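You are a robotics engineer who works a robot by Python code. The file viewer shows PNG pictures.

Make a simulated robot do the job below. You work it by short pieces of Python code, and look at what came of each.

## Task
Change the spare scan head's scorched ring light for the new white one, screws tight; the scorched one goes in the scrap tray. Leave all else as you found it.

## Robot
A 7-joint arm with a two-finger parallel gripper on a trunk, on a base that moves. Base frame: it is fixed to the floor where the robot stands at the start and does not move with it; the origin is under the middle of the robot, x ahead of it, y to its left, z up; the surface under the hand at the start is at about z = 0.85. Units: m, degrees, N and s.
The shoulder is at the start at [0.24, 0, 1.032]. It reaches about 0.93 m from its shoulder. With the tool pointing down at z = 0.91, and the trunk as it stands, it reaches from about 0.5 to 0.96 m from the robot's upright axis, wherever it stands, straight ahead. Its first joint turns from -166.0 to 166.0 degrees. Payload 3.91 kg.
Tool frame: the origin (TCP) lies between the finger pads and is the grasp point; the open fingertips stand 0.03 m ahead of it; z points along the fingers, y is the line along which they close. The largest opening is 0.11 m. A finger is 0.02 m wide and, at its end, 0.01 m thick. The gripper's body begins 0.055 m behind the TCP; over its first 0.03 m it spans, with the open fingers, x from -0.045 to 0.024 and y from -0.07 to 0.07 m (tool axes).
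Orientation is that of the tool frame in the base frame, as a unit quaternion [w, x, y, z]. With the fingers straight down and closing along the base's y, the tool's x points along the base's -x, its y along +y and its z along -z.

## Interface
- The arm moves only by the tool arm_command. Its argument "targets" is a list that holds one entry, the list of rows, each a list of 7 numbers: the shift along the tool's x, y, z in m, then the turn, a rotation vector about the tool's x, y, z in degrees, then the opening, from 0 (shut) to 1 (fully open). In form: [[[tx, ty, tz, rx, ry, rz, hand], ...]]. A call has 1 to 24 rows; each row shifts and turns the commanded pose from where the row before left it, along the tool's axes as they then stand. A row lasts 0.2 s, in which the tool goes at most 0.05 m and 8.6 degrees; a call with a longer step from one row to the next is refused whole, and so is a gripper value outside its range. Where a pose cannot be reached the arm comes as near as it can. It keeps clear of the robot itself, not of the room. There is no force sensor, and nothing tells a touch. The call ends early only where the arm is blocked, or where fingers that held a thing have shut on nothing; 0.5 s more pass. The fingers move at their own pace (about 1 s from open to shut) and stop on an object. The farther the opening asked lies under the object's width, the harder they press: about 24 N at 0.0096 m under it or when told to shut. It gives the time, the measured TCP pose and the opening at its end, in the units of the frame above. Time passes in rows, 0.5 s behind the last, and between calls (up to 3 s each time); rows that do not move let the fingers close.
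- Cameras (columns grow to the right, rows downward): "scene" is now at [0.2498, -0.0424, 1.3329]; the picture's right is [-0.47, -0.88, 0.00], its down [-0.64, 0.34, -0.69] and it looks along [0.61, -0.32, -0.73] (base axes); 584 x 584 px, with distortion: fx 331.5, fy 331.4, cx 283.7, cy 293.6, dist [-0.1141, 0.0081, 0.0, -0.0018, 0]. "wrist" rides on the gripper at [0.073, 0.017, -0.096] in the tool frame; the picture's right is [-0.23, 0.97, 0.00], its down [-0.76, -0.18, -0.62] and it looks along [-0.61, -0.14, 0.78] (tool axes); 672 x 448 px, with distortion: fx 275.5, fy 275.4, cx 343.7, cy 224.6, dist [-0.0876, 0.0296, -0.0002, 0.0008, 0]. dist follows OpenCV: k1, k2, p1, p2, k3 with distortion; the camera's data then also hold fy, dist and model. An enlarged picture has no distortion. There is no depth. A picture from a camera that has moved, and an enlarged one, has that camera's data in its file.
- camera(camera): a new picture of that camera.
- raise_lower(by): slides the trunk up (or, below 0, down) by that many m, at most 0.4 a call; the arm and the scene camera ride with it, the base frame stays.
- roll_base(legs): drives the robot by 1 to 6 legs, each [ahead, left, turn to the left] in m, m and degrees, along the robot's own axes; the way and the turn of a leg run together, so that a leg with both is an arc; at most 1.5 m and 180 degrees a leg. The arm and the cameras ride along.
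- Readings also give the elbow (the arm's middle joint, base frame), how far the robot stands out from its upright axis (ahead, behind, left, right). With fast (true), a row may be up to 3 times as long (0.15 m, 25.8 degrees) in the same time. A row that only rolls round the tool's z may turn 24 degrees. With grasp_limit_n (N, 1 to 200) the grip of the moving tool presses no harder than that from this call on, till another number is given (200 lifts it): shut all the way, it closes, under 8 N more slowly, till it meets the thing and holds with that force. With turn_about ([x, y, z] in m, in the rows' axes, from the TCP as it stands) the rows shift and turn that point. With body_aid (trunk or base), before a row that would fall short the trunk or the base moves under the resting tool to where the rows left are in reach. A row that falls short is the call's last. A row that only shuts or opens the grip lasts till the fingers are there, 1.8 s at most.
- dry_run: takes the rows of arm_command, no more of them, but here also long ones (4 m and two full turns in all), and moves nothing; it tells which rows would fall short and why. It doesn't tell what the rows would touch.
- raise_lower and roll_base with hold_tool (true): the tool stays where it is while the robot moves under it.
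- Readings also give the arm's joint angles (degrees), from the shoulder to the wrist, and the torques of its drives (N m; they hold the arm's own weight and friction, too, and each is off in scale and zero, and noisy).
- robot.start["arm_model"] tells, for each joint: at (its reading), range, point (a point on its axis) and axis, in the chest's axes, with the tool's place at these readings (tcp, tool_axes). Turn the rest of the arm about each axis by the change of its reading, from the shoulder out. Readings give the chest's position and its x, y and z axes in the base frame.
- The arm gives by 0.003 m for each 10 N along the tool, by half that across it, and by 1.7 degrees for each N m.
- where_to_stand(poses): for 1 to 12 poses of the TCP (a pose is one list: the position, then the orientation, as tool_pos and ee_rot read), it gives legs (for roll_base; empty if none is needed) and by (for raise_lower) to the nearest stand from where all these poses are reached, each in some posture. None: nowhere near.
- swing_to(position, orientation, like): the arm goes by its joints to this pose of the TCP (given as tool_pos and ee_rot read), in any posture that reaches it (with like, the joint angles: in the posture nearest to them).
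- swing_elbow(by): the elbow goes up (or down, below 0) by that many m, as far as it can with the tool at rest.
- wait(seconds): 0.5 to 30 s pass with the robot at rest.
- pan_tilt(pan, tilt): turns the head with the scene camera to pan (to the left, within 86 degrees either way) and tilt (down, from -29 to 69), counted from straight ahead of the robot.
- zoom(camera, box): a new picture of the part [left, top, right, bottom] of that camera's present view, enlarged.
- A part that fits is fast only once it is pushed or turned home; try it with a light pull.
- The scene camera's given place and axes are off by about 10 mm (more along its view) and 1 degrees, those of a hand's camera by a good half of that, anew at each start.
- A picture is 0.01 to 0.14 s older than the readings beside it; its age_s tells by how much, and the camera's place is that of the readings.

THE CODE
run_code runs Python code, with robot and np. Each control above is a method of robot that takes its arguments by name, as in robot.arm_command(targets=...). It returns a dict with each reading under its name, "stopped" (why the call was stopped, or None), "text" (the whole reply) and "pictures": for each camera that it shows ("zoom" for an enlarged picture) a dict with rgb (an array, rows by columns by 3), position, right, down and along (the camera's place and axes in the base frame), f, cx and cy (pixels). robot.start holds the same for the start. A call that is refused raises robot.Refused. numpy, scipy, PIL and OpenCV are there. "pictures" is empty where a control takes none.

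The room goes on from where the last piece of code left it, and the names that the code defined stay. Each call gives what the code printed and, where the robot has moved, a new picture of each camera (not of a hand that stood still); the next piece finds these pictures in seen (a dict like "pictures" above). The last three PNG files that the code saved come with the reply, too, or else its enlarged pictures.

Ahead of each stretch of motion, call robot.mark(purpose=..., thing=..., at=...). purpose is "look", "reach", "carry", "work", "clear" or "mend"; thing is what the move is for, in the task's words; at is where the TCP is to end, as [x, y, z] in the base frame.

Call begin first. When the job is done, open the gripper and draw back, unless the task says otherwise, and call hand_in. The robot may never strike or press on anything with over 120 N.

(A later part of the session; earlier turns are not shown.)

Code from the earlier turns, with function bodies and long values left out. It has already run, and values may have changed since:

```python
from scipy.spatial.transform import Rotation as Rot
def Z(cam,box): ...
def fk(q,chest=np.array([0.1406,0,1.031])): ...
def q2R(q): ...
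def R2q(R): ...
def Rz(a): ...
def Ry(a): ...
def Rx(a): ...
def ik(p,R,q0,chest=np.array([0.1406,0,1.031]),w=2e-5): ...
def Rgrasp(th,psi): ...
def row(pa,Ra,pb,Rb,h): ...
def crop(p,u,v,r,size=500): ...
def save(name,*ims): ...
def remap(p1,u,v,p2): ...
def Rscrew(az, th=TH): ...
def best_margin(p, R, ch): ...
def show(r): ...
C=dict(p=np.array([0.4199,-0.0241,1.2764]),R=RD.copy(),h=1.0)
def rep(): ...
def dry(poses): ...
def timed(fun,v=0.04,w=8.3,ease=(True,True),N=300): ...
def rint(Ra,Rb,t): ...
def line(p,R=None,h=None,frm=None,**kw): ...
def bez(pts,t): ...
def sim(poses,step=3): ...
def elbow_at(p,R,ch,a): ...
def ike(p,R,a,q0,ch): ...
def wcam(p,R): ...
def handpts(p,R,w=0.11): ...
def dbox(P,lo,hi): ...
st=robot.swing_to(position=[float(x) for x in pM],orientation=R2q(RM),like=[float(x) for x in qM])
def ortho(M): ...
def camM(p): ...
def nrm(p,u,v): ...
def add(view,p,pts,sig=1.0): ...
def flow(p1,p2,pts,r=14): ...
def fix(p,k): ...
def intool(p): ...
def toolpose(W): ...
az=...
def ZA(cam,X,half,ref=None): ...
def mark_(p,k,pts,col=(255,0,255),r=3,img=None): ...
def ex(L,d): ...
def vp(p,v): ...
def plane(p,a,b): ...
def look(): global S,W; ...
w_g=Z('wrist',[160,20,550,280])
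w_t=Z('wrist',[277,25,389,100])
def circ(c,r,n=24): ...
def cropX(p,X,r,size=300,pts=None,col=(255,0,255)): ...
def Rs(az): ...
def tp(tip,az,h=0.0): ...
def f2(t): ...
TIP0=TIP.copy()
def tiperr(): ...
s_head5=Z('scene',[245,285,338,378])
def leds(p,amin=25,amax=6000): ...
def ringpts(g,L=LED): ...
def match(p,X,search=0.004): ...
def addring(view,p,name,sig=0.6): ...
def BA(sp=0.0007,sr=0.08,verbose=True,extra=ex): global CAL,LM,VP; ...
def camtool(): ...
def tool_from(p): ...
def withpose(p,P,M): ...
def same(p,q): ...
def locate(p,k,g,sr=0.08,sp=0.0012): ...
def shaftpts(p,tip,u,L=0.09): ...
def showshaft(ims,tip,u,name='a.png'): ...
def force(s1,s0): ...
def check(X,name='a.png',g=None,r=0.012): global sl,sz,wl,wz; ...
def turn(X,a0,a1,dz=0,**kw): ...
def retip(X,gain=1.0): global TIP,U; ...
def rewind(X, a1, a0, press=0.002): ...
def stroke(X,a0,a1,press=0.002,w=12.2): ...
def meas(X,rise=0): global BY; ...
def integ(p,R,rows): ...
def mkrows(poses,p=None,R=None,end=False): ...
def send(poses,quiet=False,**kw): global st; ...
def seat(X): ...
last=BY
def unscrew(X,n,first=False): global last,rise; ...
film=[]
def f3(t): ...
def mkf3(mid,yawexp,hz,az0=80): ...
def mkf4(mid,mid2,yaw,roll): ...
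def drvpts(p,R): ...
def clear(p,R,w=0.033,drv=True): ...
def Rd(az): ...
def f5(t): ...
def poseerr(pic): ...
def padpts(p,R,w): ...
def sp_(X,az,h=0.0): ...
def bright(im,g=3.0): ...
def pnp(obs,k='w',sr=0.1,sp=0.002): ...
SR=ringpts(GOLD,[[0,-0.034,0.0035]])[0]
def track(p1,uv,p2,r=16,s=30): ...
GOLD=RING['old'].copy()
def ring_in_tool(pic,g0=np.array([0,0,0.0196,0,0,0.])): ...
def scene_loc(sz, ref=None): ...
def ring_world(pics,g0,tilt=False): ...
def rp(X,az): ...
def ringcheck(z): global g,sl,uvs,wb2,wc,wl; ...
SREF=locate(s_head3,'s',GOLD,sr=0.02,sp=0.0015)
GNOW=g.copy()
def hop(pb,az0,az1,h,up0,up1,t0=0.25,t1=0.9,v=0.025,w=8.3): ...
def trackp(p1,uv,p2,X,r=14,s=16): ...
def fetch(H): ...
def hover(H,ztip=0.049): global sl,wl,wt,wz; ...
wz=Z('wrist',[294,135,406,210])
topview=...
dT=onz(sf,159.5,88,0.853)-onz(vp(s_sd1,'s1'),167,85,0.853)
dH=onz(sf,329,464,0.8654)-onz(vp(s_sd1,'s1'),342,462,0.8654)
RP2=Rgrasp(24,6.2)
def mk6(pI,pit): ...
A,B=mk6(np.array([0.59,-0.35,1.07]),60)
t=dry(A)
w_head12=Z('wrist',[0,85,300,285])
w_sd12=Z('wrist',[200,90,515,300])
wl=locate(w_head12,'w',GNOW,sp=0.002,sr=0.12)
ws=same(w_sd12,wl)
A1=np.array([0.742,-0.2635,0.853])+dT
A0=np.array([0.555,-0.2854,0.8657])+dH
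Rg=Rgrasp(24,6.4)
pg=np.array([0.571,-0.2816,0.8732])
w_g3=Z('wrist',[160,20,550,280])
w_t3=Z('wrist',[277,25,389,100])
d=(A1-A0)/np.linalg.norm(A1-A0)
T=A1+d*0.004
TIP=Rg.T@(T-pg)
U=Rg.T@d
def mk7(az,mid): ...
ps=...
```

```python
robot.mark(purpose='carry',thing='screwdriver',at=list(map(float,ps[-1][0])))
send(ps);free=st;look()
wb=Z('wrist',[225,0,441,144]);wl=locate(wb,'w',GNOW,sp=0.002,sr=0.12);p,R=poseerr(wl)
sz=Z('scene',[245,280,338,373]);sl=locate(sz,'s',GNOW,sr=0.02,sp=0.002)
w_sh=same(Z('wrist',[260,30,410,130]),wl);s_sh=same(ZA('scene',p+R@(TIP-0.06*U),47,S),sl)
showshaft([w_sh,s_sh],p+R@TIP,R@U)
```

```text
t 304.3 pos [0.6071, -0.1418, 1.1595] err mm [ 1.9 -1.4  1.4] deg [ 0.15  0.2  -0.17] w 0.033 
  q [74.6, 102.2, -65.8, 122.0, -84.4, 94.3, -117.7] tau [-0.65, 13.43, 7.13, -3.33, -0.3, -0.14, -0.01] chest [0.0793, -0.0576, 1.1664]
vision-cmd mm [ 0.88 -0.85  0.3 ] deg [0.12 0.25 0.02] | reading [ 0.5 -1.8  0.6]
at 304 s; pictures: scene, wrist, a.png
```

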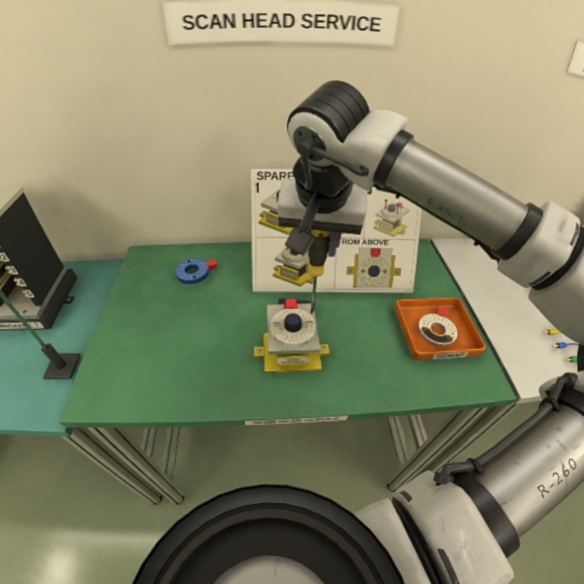

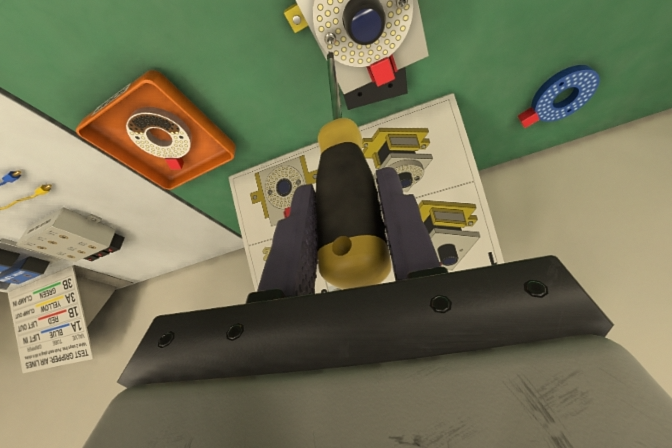

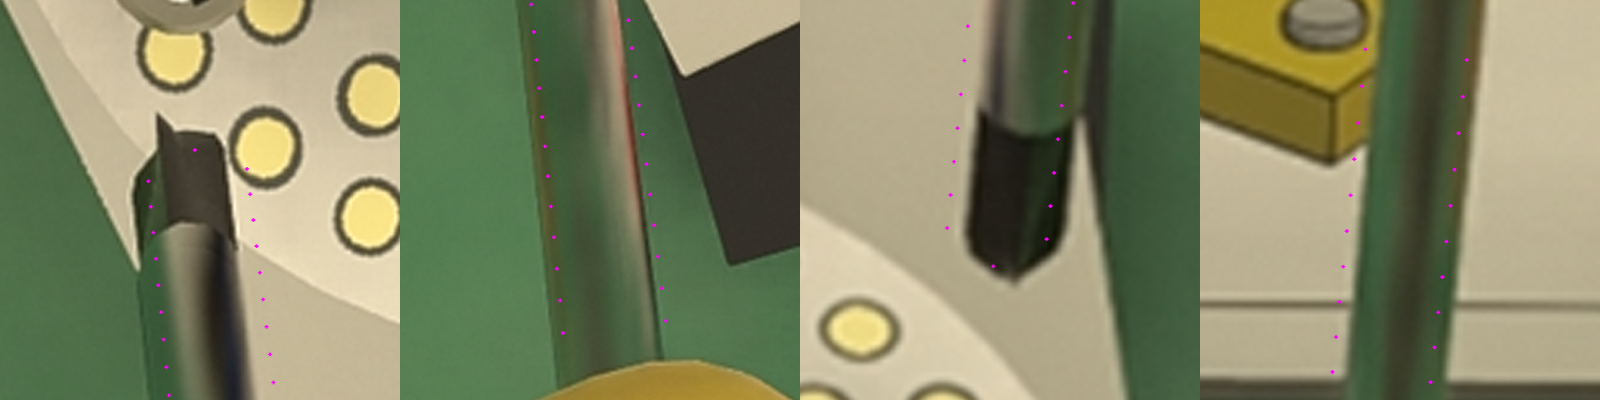

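```python
G=TIP-U*0.165;xp=np.cross([0,1,0],U);TIP=TIP+0.001*xp+0.0003*U+[0,-0.00115,0];U=(TIP-G)/np.linalg.norm(TIP-G);TIP1=TIP.copy();U1=U.copy();print(TIP,U)
C['p']=C['p']+np.array([0.0008,-0.0008,0.0003]);C['R']=Rot.from_rotvec([0.12,0.22,0],degrees=True).as_matrix()@C['R']
SR=ringpts(GOLD,[[0,-0.034,0.0037]])[0];SL=ringpts(GOLD,[[0,0.034,0.0037]])[0]
GOLD0=GOLD.copy()
def check(X,name='a.png',g=None,r=0.012):
    global wz,sz,wl,sl,GNOW
    look();wz=Z('wrist',[277,20,389,95]);wb=Z('wrist',[225,0,441,144]);sz=Z('scene',[245,280,338,373])
    import io,contextlib
    with contextlib.redirect_stdout(io.StringIO()):
        sl=scene_loc(sz);g=ring_world([sl],GNOW)
    o,d=sl['position'],g[:3]-sl['position'];GNOW=np.r_[o+d*(GOLD[2]-o[2])/d[2],g[3]]
    wl=same(wz,locate(wb,'w',GNOW,sp=0.002,sr=0.12))
    p,R=tool_from(wl);t=p+R@TIP
    print('tip-screw mm',((t-X)*1e3).round(1),'cmd',((C['p']+C['R']@TIP-X)*1e3).round(1),'ring',((GNOW-GOLD)*[1e3,1e3,1e3,1]).round(2),'yaw err',np.degrees(Rot.from_matrix(R@C['R'].T).as_rotvec())[2].round(2),'w',st['width'])
    save(name,cropX(wl,X,r,400),cropX(wl,X,r,400,np.vstack([shaftpts(wl,t,R@U),circ(X,0.004)])),cropX(sl,X,r,400),cropX(sl,X,r,400,np.vstack([shaftpts(sl,t,R@U),circ(X,0.004),circ(X-[0,0,0.0035],0.005)])))
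AZ=167.5;rise=0.005
ps=[tp(SR+[0,0,rise+z],AZ) for z in (0.018,0.009,0.004,0.0015,-0.001,-0.0035,-0.0055)]
robot.mark(purpose='work',thing='right screw of the new ring light',at=list(map(float,ps[-1][0])))
send(ps);m=meas(SR)
```

```text
[ 0.0554 -0.0012  0.1724] [ 0.3502 -0.0064  0.9367]
t 305.9 pos [0.605, -0.1429, 1.1301] err mm [ 0.1 -2.5  2.1] deg [ 0.23 -0.11  0.11] w 0.0331 
  q [75.5, 99.8, -68.9, 124.9, -88.0, 91.7, -116.5] tau [-0.68, 12.34, 6.51, -2.41, -0.16, -0.12, -0.07] chest [0.0792, -0.0576, 1.1665]
tip-screw mm [ 0.4 -0.1  0.2] cmd [ 0.  -0.1 -0.5] ring [-0.15 -0.42  0.   -0.03] yaw err 0.1 w 0.0331
   border y 71 F [-0.  -0.2  2.1] q [75.5, 99.8, -68.9, 124.9, -88.0, 91.7, -116.5]
at 306 s; pictures: scene, wrist, a.png
```

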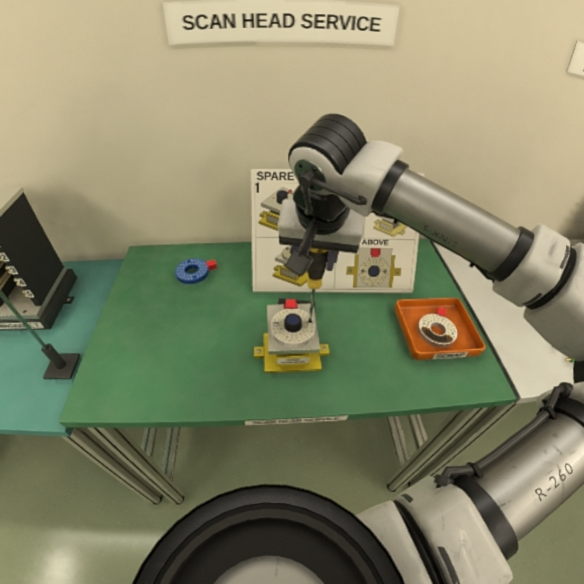

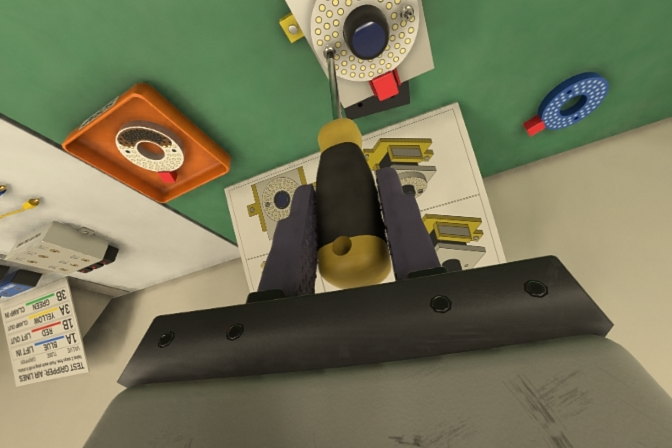

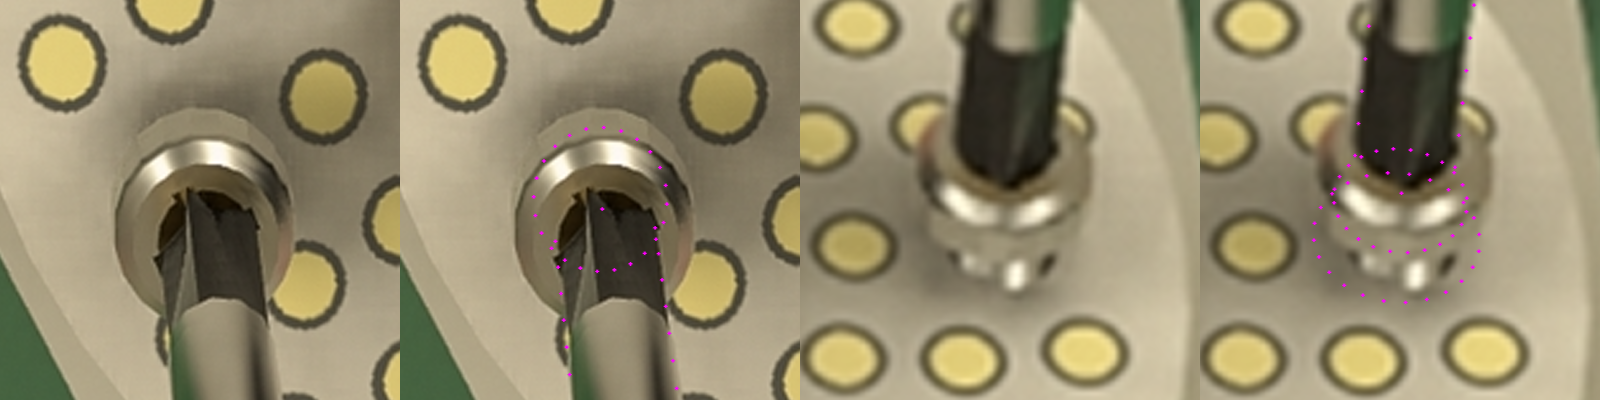

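```python
def drive(X,n,az,first=False,press=0.002,stop=107):
    global rise,last
    for k in range(n):
        if not(first and k==0):
            if not rewind(X+[0,0,rise],az-270,az,press): break
        if not stroke(X+[0,0,rise],az,az-270,press): break
        film.append(meas(X));d=BY-last;last=BY;rise=seat(X);print('   tau',st['joint torques'][4:])
        if d<4 or d>11 or BY>stop: break
rise=seat(SR);last=BY;film=[m]
drive(SR,2,AZ,True);save('a.png',*film)
```

```text
tip-screw mm [-0.3 -1.  -0.6] cmd [-0.   0.  -2.5] ring [-0.13 -0.42  0.   -0.02] yaw err -0.18 w 0.0331
   border y 76 F [ 0.2 -1.5  4. ] q [79.7, 110.9, -81.5, 108.6, -51.7, 77.3, 131.8]
   tau [-0.01, -0.15, -0.12]
tip-screw mm [ 0.2 -0.8 -1.1] cmd [ 0.2  0.1 -3.3] ring [-0.16 -0.4   0.    0.01] yaw err 0.17 w 0.0328
   border y 85 F [ 0.7 -0.4  3.2] q [79.7, 109.1, -80.3, 109.0, -53.3, 78.3, 132.5]
   tau [-0.19, 0.17, -0.05]
at 321 s; pictures: scene, wrist, a.png
```

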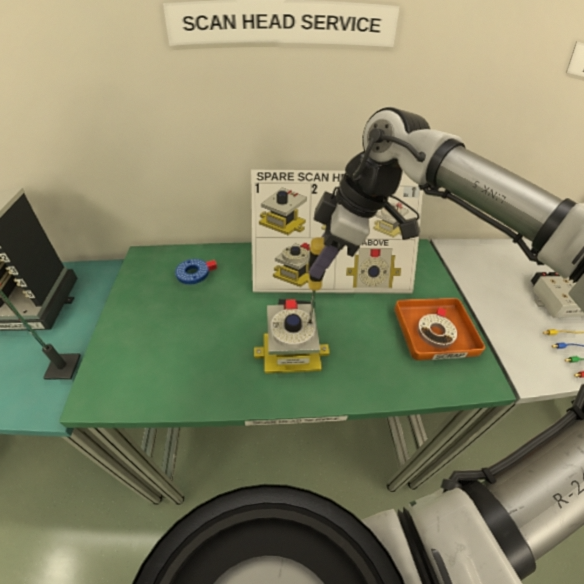

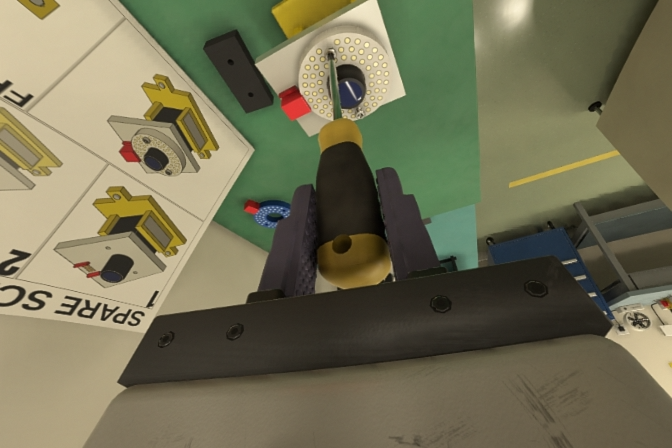

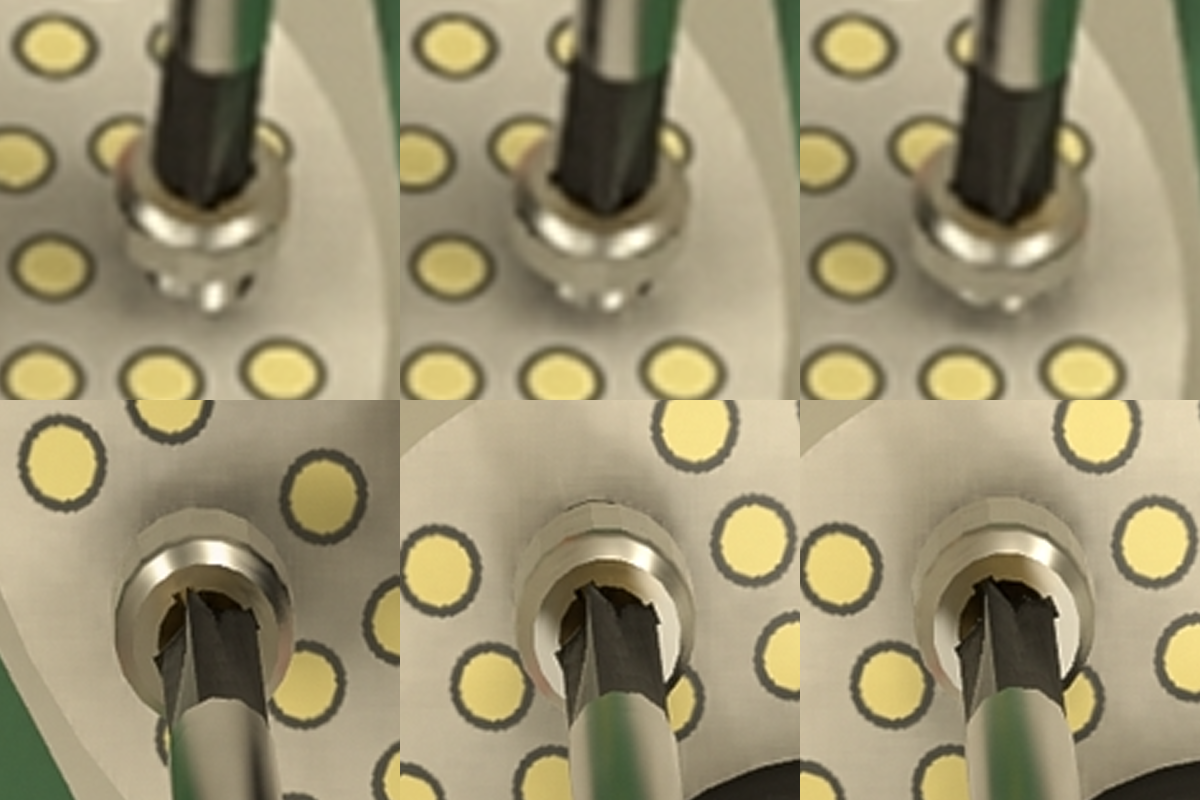

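```python
film=[];retip(SR,0.3);drive(SR,3,AZ,stop=104);save('a.png',*film)
```

```text
tip-screw mm [ 0.1 -0.9 -1.8] cmd [-0.1  0.1 -3.8] ring [-0.14 -0.43  0.   -0.01] yaw err -0.1 w 0.0329
   border y 92 F [ 0.7 -1.6  4. ] q [79.8, 110.7, -81.3, 108.9, -52.0, 77.2, 131.9]
   tau [0.15, 0.02, -0.05]
tip-screw mm [ 0.1 -0.9 -2.2] cmd [-0.1 -0.1 -4.5] ring [-0.17 -0.4   0.   -0.02] yaw err -0.06 w 0.0328
   border y 101 F [ 0.4 -1.3  3.5] q [79.7, 109.2, -80.5, 109.3, -53.5, 78.0, 132.8]
   tau [-0.03, -0.07, -0.02]
tip-screw mm [ 0.1 -1.1 -2.7] cmd [-0.2 -0.1 -4.9] ring [-0.14 -0.44  0.   -0.03] yaw err -0.11 w 0.033
   border y 108 F [ 0.6 -1.4  5.1] q [79.7, 110.6, -81.4, 108.9, -52.2, 77.2, 131.9]
   tau [0.0, 0.08, -0.05]
at 351 s; pictures: scene, wrist, a.png
```

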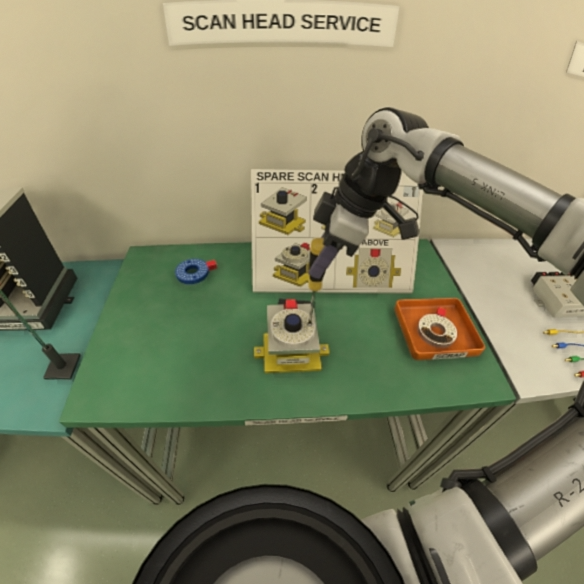

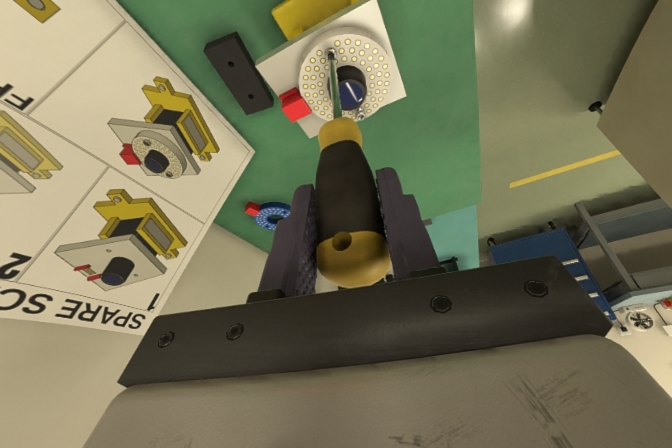

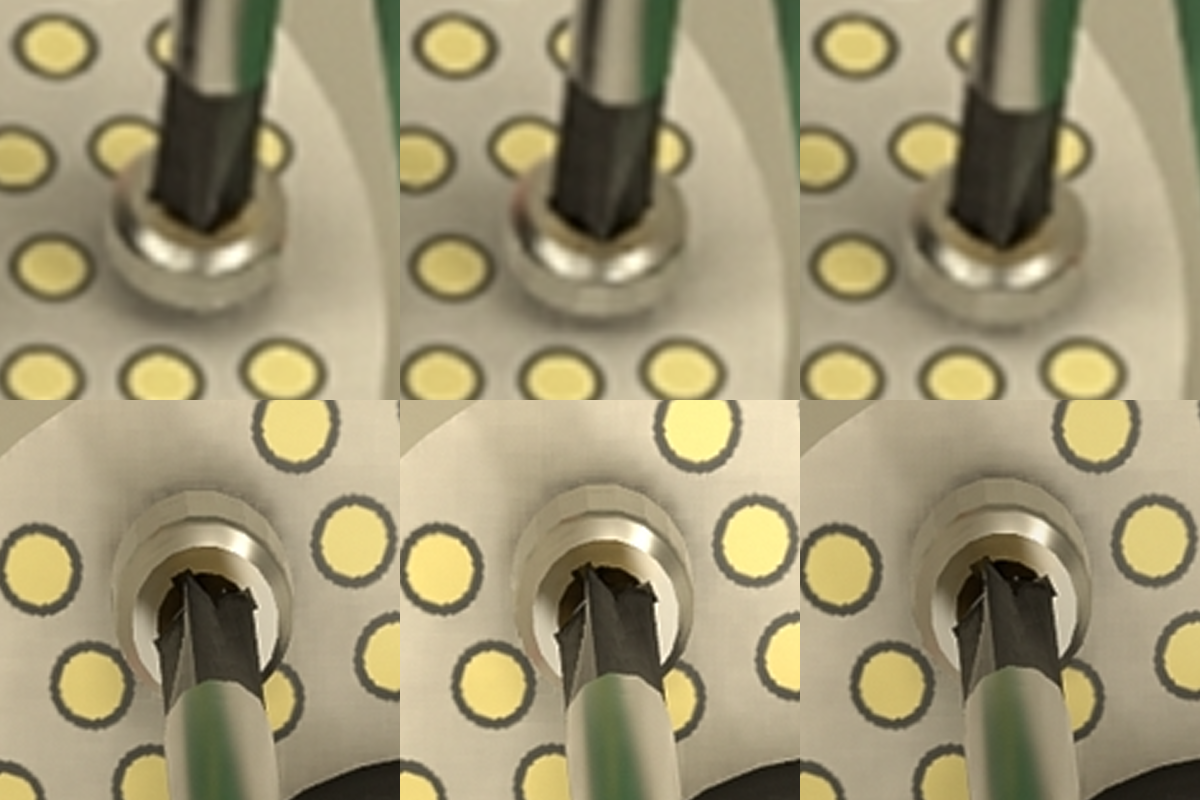

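```python
retip(SR,0.3);TIP=TIP+U*0.0005
def transfer(X,rise,a0,a1):
    Ta=C['p']+C['R']@TIP+[0,0,0.009];Tb=X+[0,0,rise+0.004]
    ps=[tp(Ta-[0,0,0.004],a0),tp(Ta,a0)]+timed(lambda t:tp(bez([Ta,Ta+[0,0,0.03],(Ta+Tb)/2+[0,0,0.035],Tb+[0,0,0.03],Tb],t),a0+(a1-a0)*t),w=17.5)
    ps+=[tp(X+[0,0,rise+z],a1) for z in(0.0015,-0.0015,-0.004,-0.0058)]
    P=np.array([p+R@TIP for p,R,h in ps]);print(len(ps),'lens gap',min(np.hypot(max(0,abs(y-GOLD[1])-0.0185),max(0,z-0.962)) for x,y,z in P).round(4))
    return ps
ps=transfer(SL,0.0047,AZ-270,150);AZ=150
robot.mark(purpose='work',thing='left screw of the new ring light',at=list(map(float,ps[-1][0])))
send(ps,fast=True);m=meas(SL);print(dry(turn(SL+[0,0,-0.002],150,-120)))
```

```text
22 lens gap 0.0116
t 355.5 pos [0.607, -0.0703, 1.1288] err mm [ 1.1 -0.2  0.9] deg [-0.08  0.09  0.02] w 0.033 
  q [62.0, 103.4, -70.8, 124.3, -88.4, 99.1, -86.9] tau [-0.24, 11.29, 5.17, -2.19, -0.31, -0.24, 0.01] chest [0.0785, -0.0562, 1.1672]
tip-screw mm [-0.3 -0.1  0.4] cmd [-0.2 -0.  -1.1] ring [-0.15 -0.45  0.   -0.03] yaw err 0.01 w 0.033
   border y 72 F [-1.2  0.4  6.5] q [62.0, 103.4, -70.8, 124.3, -88.4, 99.1, -86.9]
every row is in reach
at 356 s; pictures: scene, wrist, a.png
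```

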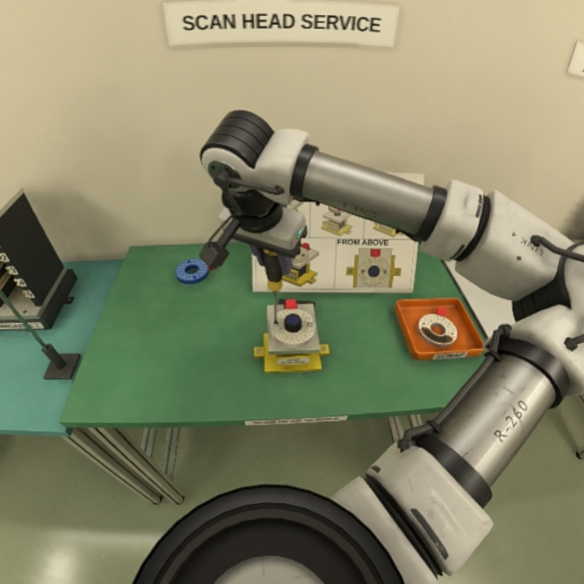

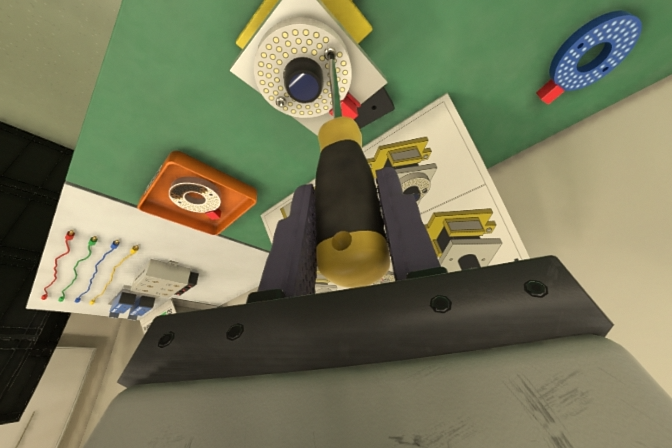

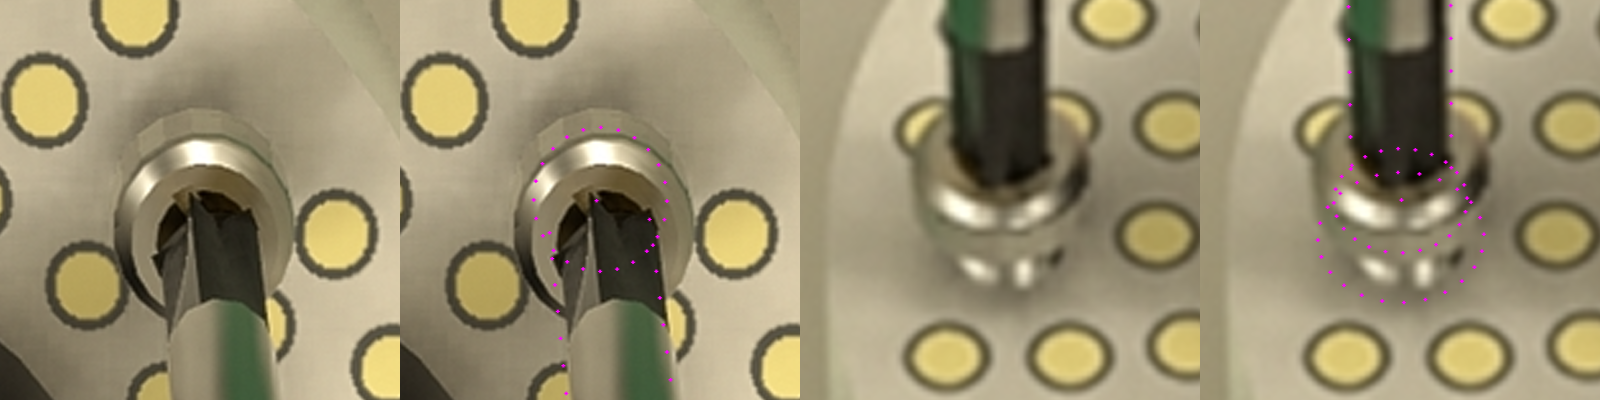

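```python
rise=seat(SL);last=BY;film=[]
drive(SL,3,AZ,True);save('a.png',*film)
```

```text
tip-screw mm [ 0.5 -0.6 -0.3] cmd [ 0.  -0.1 -2.3] ring [-0.13 -0.42  0.   -0.01] yaw err 0.04 w 0.0329
   border y 81 F [-0.2 -0.9  3.8] q [76.8, 113.6, -79.2, 117.5, -57.3, 68.3, 161.1]
   tau [-0.13, -0.11, -0.06]
tip-screw mm [ 0.3 -1.  -0.9] cmd [ 0.1 -0.1 -3. ] ring [-0.13 -0.43  0.   -0.03] yaw err 0.1 w 0.0325
   border y 88 F [-0.  -0.6  4.4] q [76.7, 112.5, -78.7, 117.4, -58.0, 69.2, 161.4]
   tau [-0.21, 0.04, -0.05]
tip-screw mm [ 0.4 -0.7 -1.4] cmd [-0.2 -0.1 -3.6] ring [-0.13 -0.42  0.   -0.02] yaw err 0.18 w 0.0325
   border y 96 F [ 1.  -1.   3.8] q [76.8, 114.2, -79.6, 117.3, -56.7, 68.0, 160.6]
   tau [0.21, 0.2, 0.03]
at 380 s; pictures: scene, wrist, a.png
```

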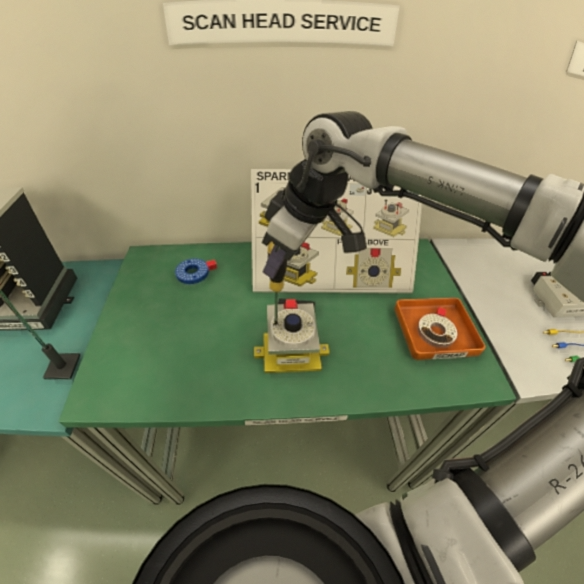

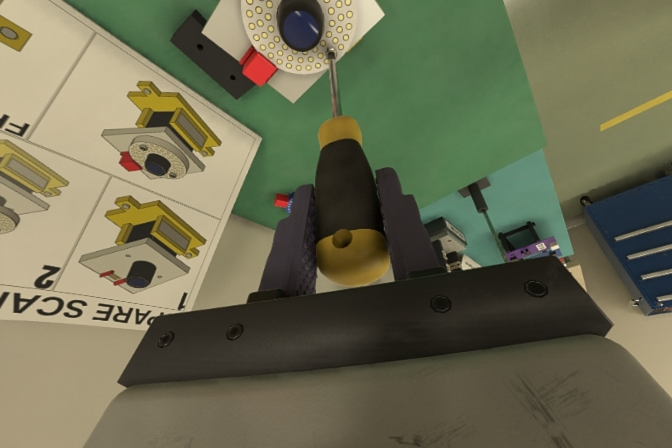

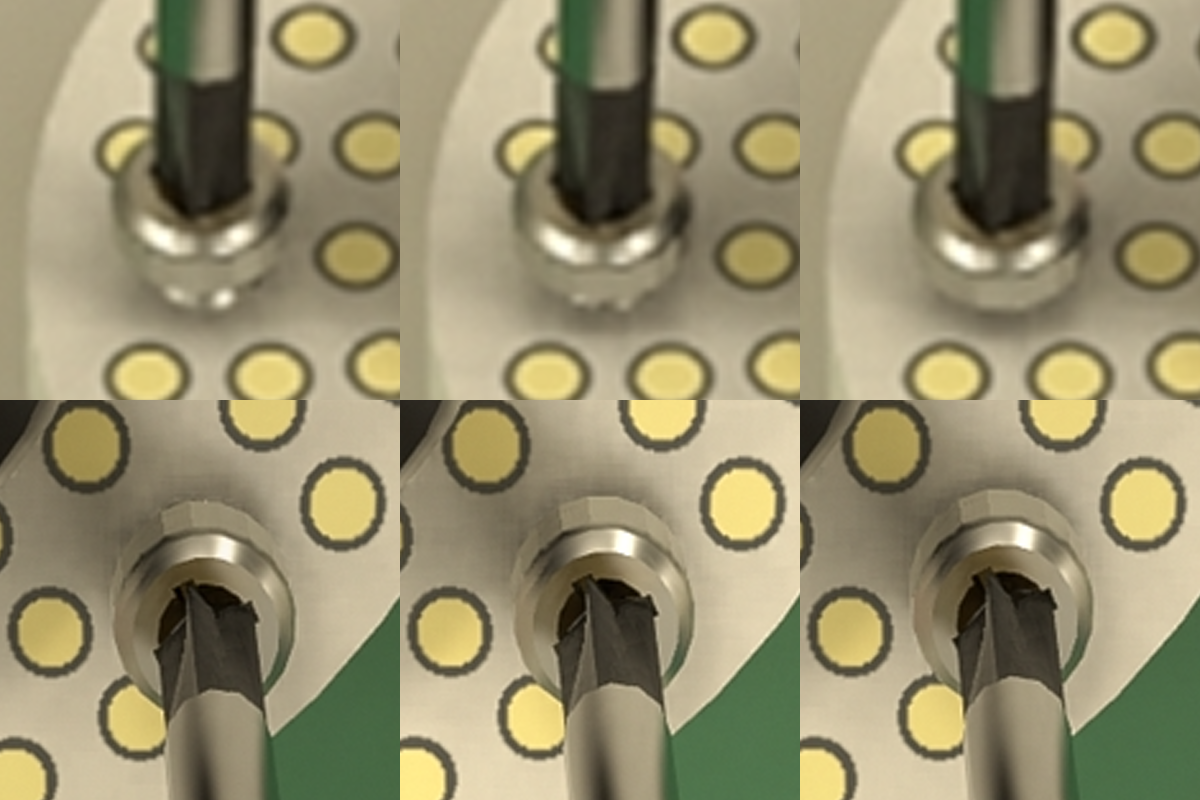

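```python
film=[];retip(SL,0.4);drive(SL,2,AZ,stop=109);save('a.png',*film)
```

```text
tip-screw mm [ 0.9  0.  -2.1] cmd [ 0.2  0.1 -4.1] ring [-0.17 -0.42  0.    0.  ] yaw err 0.0 w 0.0325
   border y 105 F [0.9 0.  6.6] q [77.0, 115.0, -80.2, 117.5, -56.2, 66.9, 160.3]
   tau [-0.17, 0.63, -0.03]
tip-screw mm [ 0.5 -0.6 -2.7] cmd [-0.  -0.1 -4.8] ring [-0.14 -0.41  0.   -0.  ] yaw err -0.1 w 0.0323
   border y 113 F [ 0.6 -1.1  4.4] q [76.8, 113.7, -79.4, 117.7, -57.5, 68.1, 161.4]
   tau [0.11, 0.11, 0.04]
at 400 s; pictures: scene, wrist, a.png
```

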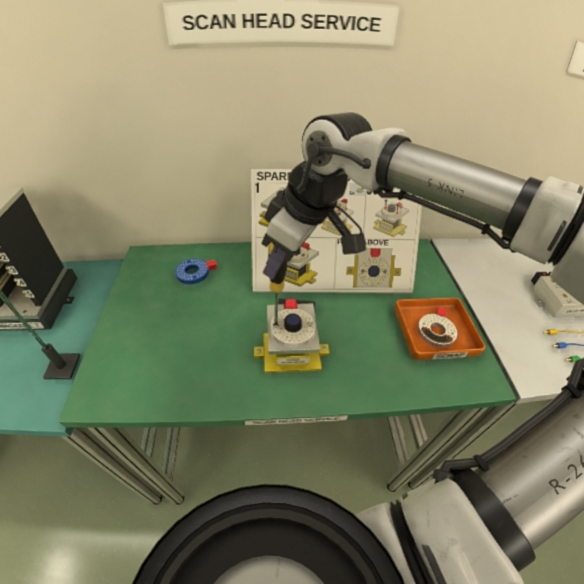

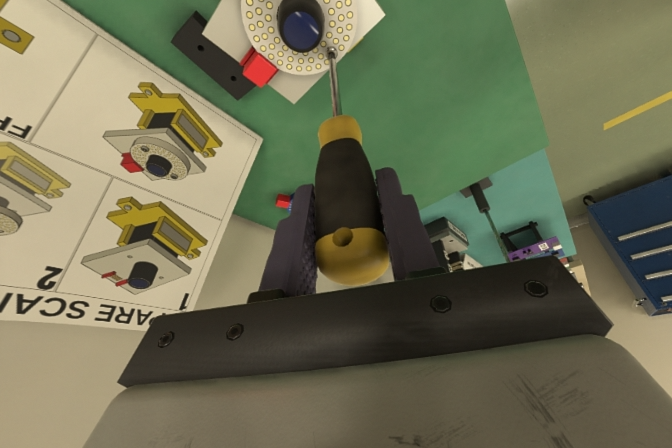

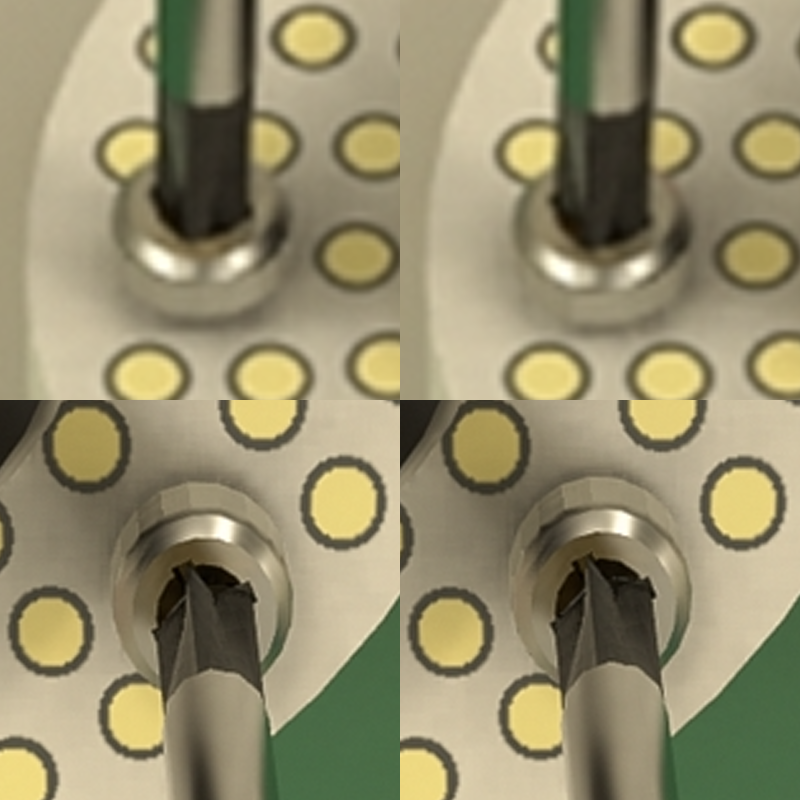

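```python
film=[];retip(SL,0.4);rise=seat(SL)
def twist(s,s0):
    # torque about the vertical driver axis and force at the tip, from the wrist's three drives
    return round((s['joint torques'][6]-s0)/U[2],2)
def step(X,a1,press,w=8.5):
    global az,rise
    ok=stroke(X+[0,0,rise],az,a1,press,w=w);az=a1;film.append(meas(X));rise=seat(X);print('   az',az,'twist',twist(st,-0.05),st['joint torques']);return ok
az=155;rewind(SL+[0,0,rise],-120,az,0.003)
step(SL,-45,0.0035,w=10)
for a in (-85,-125):
    if abs(twist(st,-0.05))>0.17: break
    step(SL,a,0.004)
save('a.png',*film)
```

```text
tip-screw mm [ 1.  -2.  -3.1] cmd [-0.  -0.2 -6.7] ring [-0.16 -0.39  0.    0.  ] yaw err -0.13 w 0.0322
   border y 113 F [ 1.4 -1.2  5.5] q [61.3, 111.9, -86.1, 99.2, -47.4, 92.4, 84.3]
   az -45 twist 0.03 [-0.04, 13.13, 5.16, -1.65, -0.07, -0.11, -0.02]
tip-screw mm [ 0.2 -1.5 -3.3] cmd [ 0.1 -0.1 -7.2] ring [-0.15 -0.41  0.    0.01] yaw err 0.37 w 0.0318
   border y 119 F [ 0.1 -1.1  8.1] q [70.1, 110.4, -81.6, 108.1, -50.8, 79.9, 123.2]
   az -85 twist 0.02 [0.07, 12.55, 4.19, -1.72, -0.46, -0.05, -0.03]
tip-screw mm [ 0.8 -0.5 -3.4] cmd [-0.1  0.  -7.4] ring [-0.15 -0.41  0.    0.  ] yaw err 0.39 w 0.0318
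   border y 123 F [ 0.2 -0.9  8.1] q [77.0, 113.6, -79.1, 118.9, -59.8, 67.4, 167.6]
   az -125 twist -0.02 [-0.39, 10.88, 3.78, -2.41, -0.06, 0.34, -0.07]
at 413 s; pictures: scene, wrist, a.png
```

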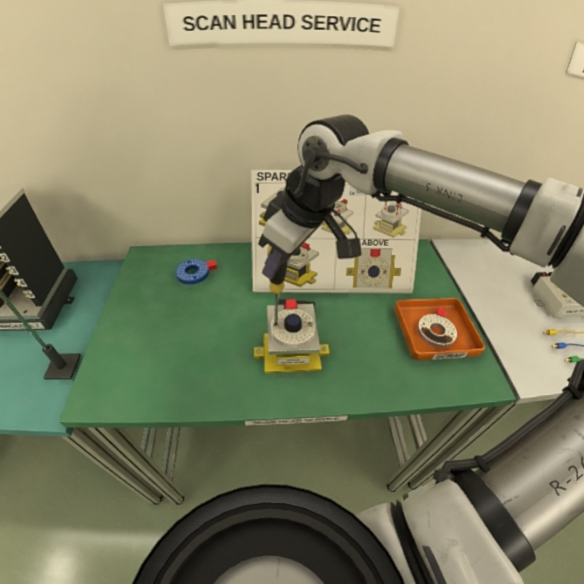

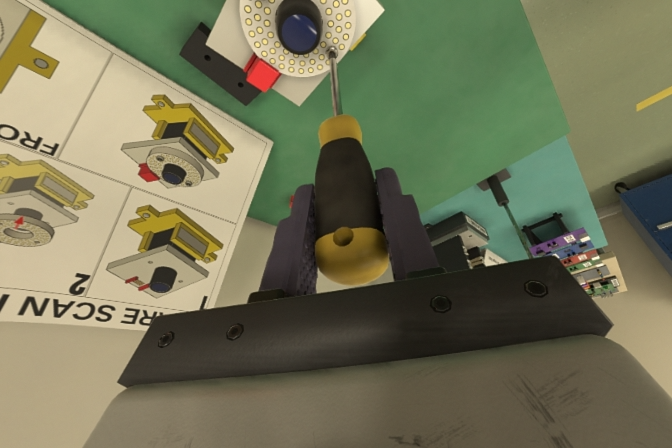

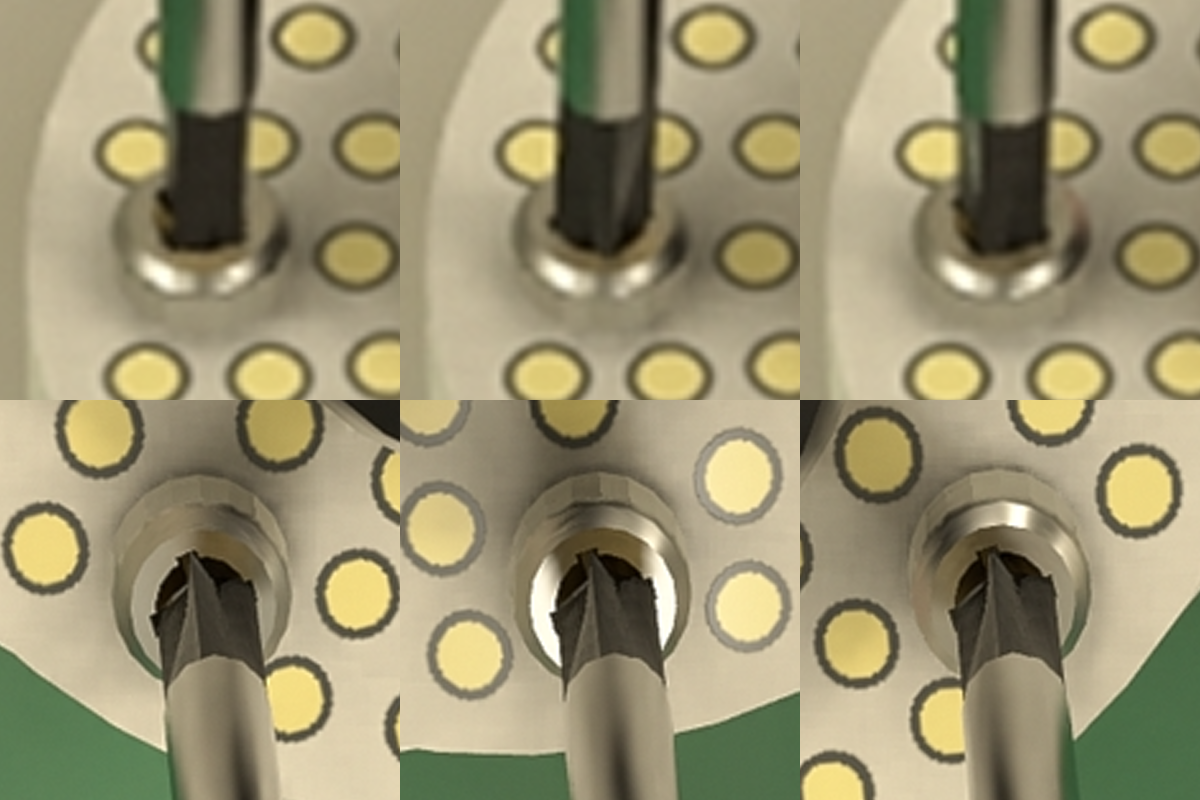

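```python
def cmpheight(X,name='a.png'):
    ims=[cropX(p,X,0.008,480,np.vstack([circ(X,0.004),circ(X-[0,0,0.0037],0.00525)])) for p in(SREF,scene_loc(s_head5),sl)];save(name,*ims)
cmpheight(SL)
```

```text
res px [ 0.1 -0.  -0.2 -0.1  0.1  0.1  0.   0. ]
at 413 s; pictures: a.png
```

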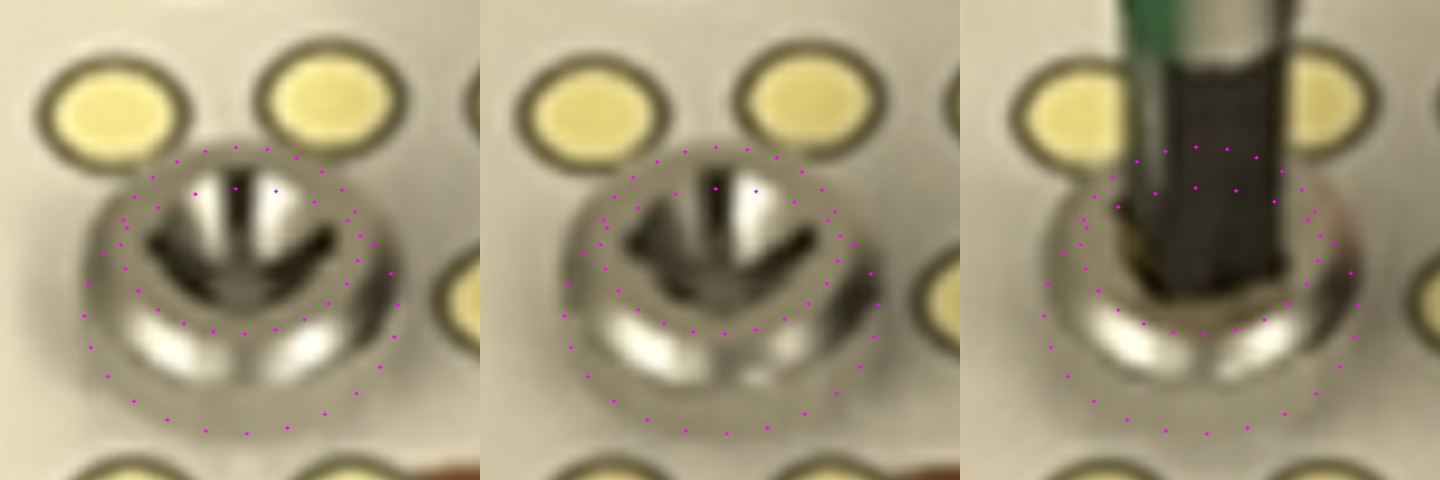

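```python
def step(X,a1,press,w=8.5):
    global az,rise
    ok=stroke(X+[0,0,rise],az,a1,press,w=w);az=a1;m=meas(X);rise=seat(X)
    film.append(np.vstack([cropX(sl,X,0.008,400,circ(X,0.004)),topview(wl,X,0.007,400)]));print('   az',az,'twist',twist(st,-0.05),st['joint torques']);return ok
film=[];retip(SL,0.6);az=62;rewind(SL+[0,0,rise],-125,az,0.0035)
for a in (10,-15,-40,-65):
    step(SL,a,0.0045)
    if abs(twist(st,-0.05))>0.17: break
save('a.png',*film)
```

```text
tip-screw mm [ 1.  -2.  -0.5] cmd [ 0.  -0.1 -8.1] ring [-0.16 -0.43  0.   -0.01] yaw err 0.03 w 0.0318
   border y 69 F [ 1.8 -1.2 16. ] q [51.1, 112.9, -88.0, 95.4, -55.0, 106.4, 36.4]
   az 10 twist -0.01 [-0.67, 9.48, 2.36, -0.45, -0.26, -1.07, -0.06]
tip-screw mm [ 0.5 -2.6 -0.4] cmd [-0.1 -0.2 -5. ] ring [-0.16 -0.41  0.    0.01] yaw err 0.45 w 0.0318
   border y 67 F [ 0.3 -1.3 10.5] q [54.7, 114.4, -89.4, 95.2, -48.8, 100.3, 56.4]
   az -15 twist -0.03 [-1.09, 12.55, 3.65, -1.8, -0.51, -0.91, -0.08]
tip-screw mm [-0.4 -2.8 -0.8] cmd [-0.1  0.  -4.9] ring [-0.15 -0.42  0.    0.  ] yaw err 0.07 w 0.0321
   border y 14 F [ 0.1 -1.4  8. ] q [59.8, 110.5, -84.8, 97.9, -48.8, 96.0, 81.0]
   az -40 twist -0.02 [-1.06, 13.27, 4.49, -1.78, -0.51, -0.61, -0.07]
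tip-screw mm [-1.3 -2.1 -0.9] cmd [-0.1 -0.1 -5.4] ring [-0.19 -0.41  0.   -0.  ] yaw err 0.18 w 0.0321
   border y 13 F [-0.6 -1.3  7.5] q [65.8, 109.9, -82.6, 103.3, -49.0, 87.4, 104.1]
   az -65 twist -0.02 [-0.21, 13.03, 4.72, -1.94, -0.65, -0.51, -0.07]
at 423 s; pictures: scene, wrist, a.png
```

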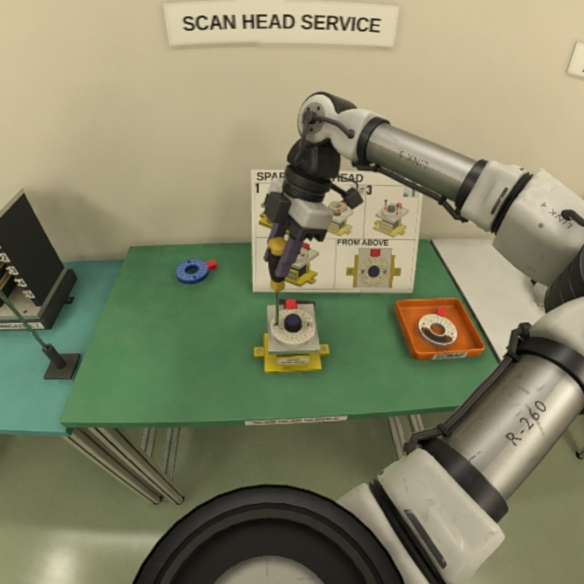

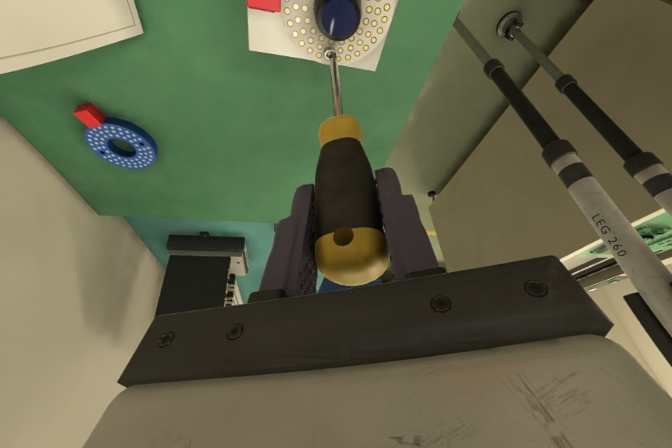

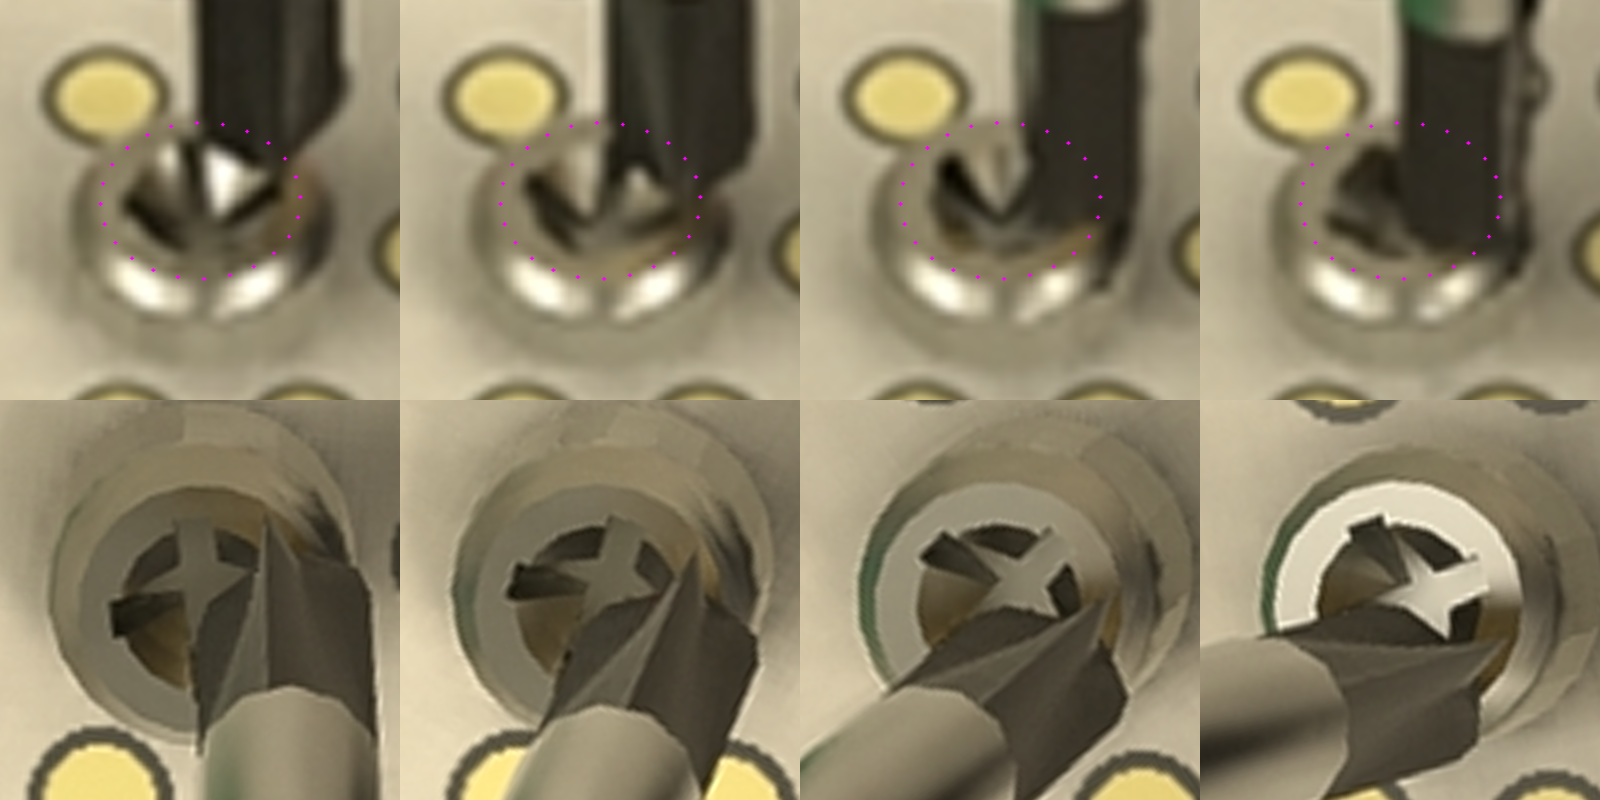

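```python
robot.mark(purpose='mend',thing='left screw of the new ring light',at=list(map(float,tp(SL,110)[0])))
up=SL+[0,0,0.004];send([tp(SL+[0,0,0.0],-65),tp(up,-65)]+turn(up,-65,106,w=17)+[tp(SL+[0,0,0.003],106)],fast=True);az=106;freeT=st
check(SL);p,R=poseerr(wl)
w_sh=same(Z('wrist',[260,30,410,130]),wl);s_sh=same(ZA('scene',p+R@(TIP-0.06*U),47,S),sl)
showshaft([w_sh,s_sh],p+R@TIP,R@U,'b.png');cmpheight(SL,'c.png');print(TIP,U)
```

```text
t 426.3 pos [0.6126, -0.0682, 1.1334] err mm [ 1.6 -2.   1.4] deg [ 0.13 -0.13 -0.05] w 0.0321 
  q [53.6, 109.2, -77.0, 114.9, -81.2, 107.8, -44.4] tau [-0.96, 13.27, 6.99, -3.26, -0.34, 0.25, 0.01] chest [0.0784, -0.0565, 1.1676]
tip-screw mm [1.8 0.4 3.8] cmd [-0.  -0.1  3. ] ring [-0.15 -0.41  0.   -0.01] yaw err -0.05 w 0.0321
vision-cmd mm [ 1.14 -0.07  0.78] deg [ 0.16 -0.23 -0.05] | reading [ 1.6 -1.2  0.6]
res px [ 0.1 -0.  -0.2 -0.1  0.1  0.1  0.   0. ]
[0.0549 0.0001 0.1732] [0.3458 0.0015 0.9383]
at 426 s; pictures: scene, wrist, a.png, b.png, c.png
```

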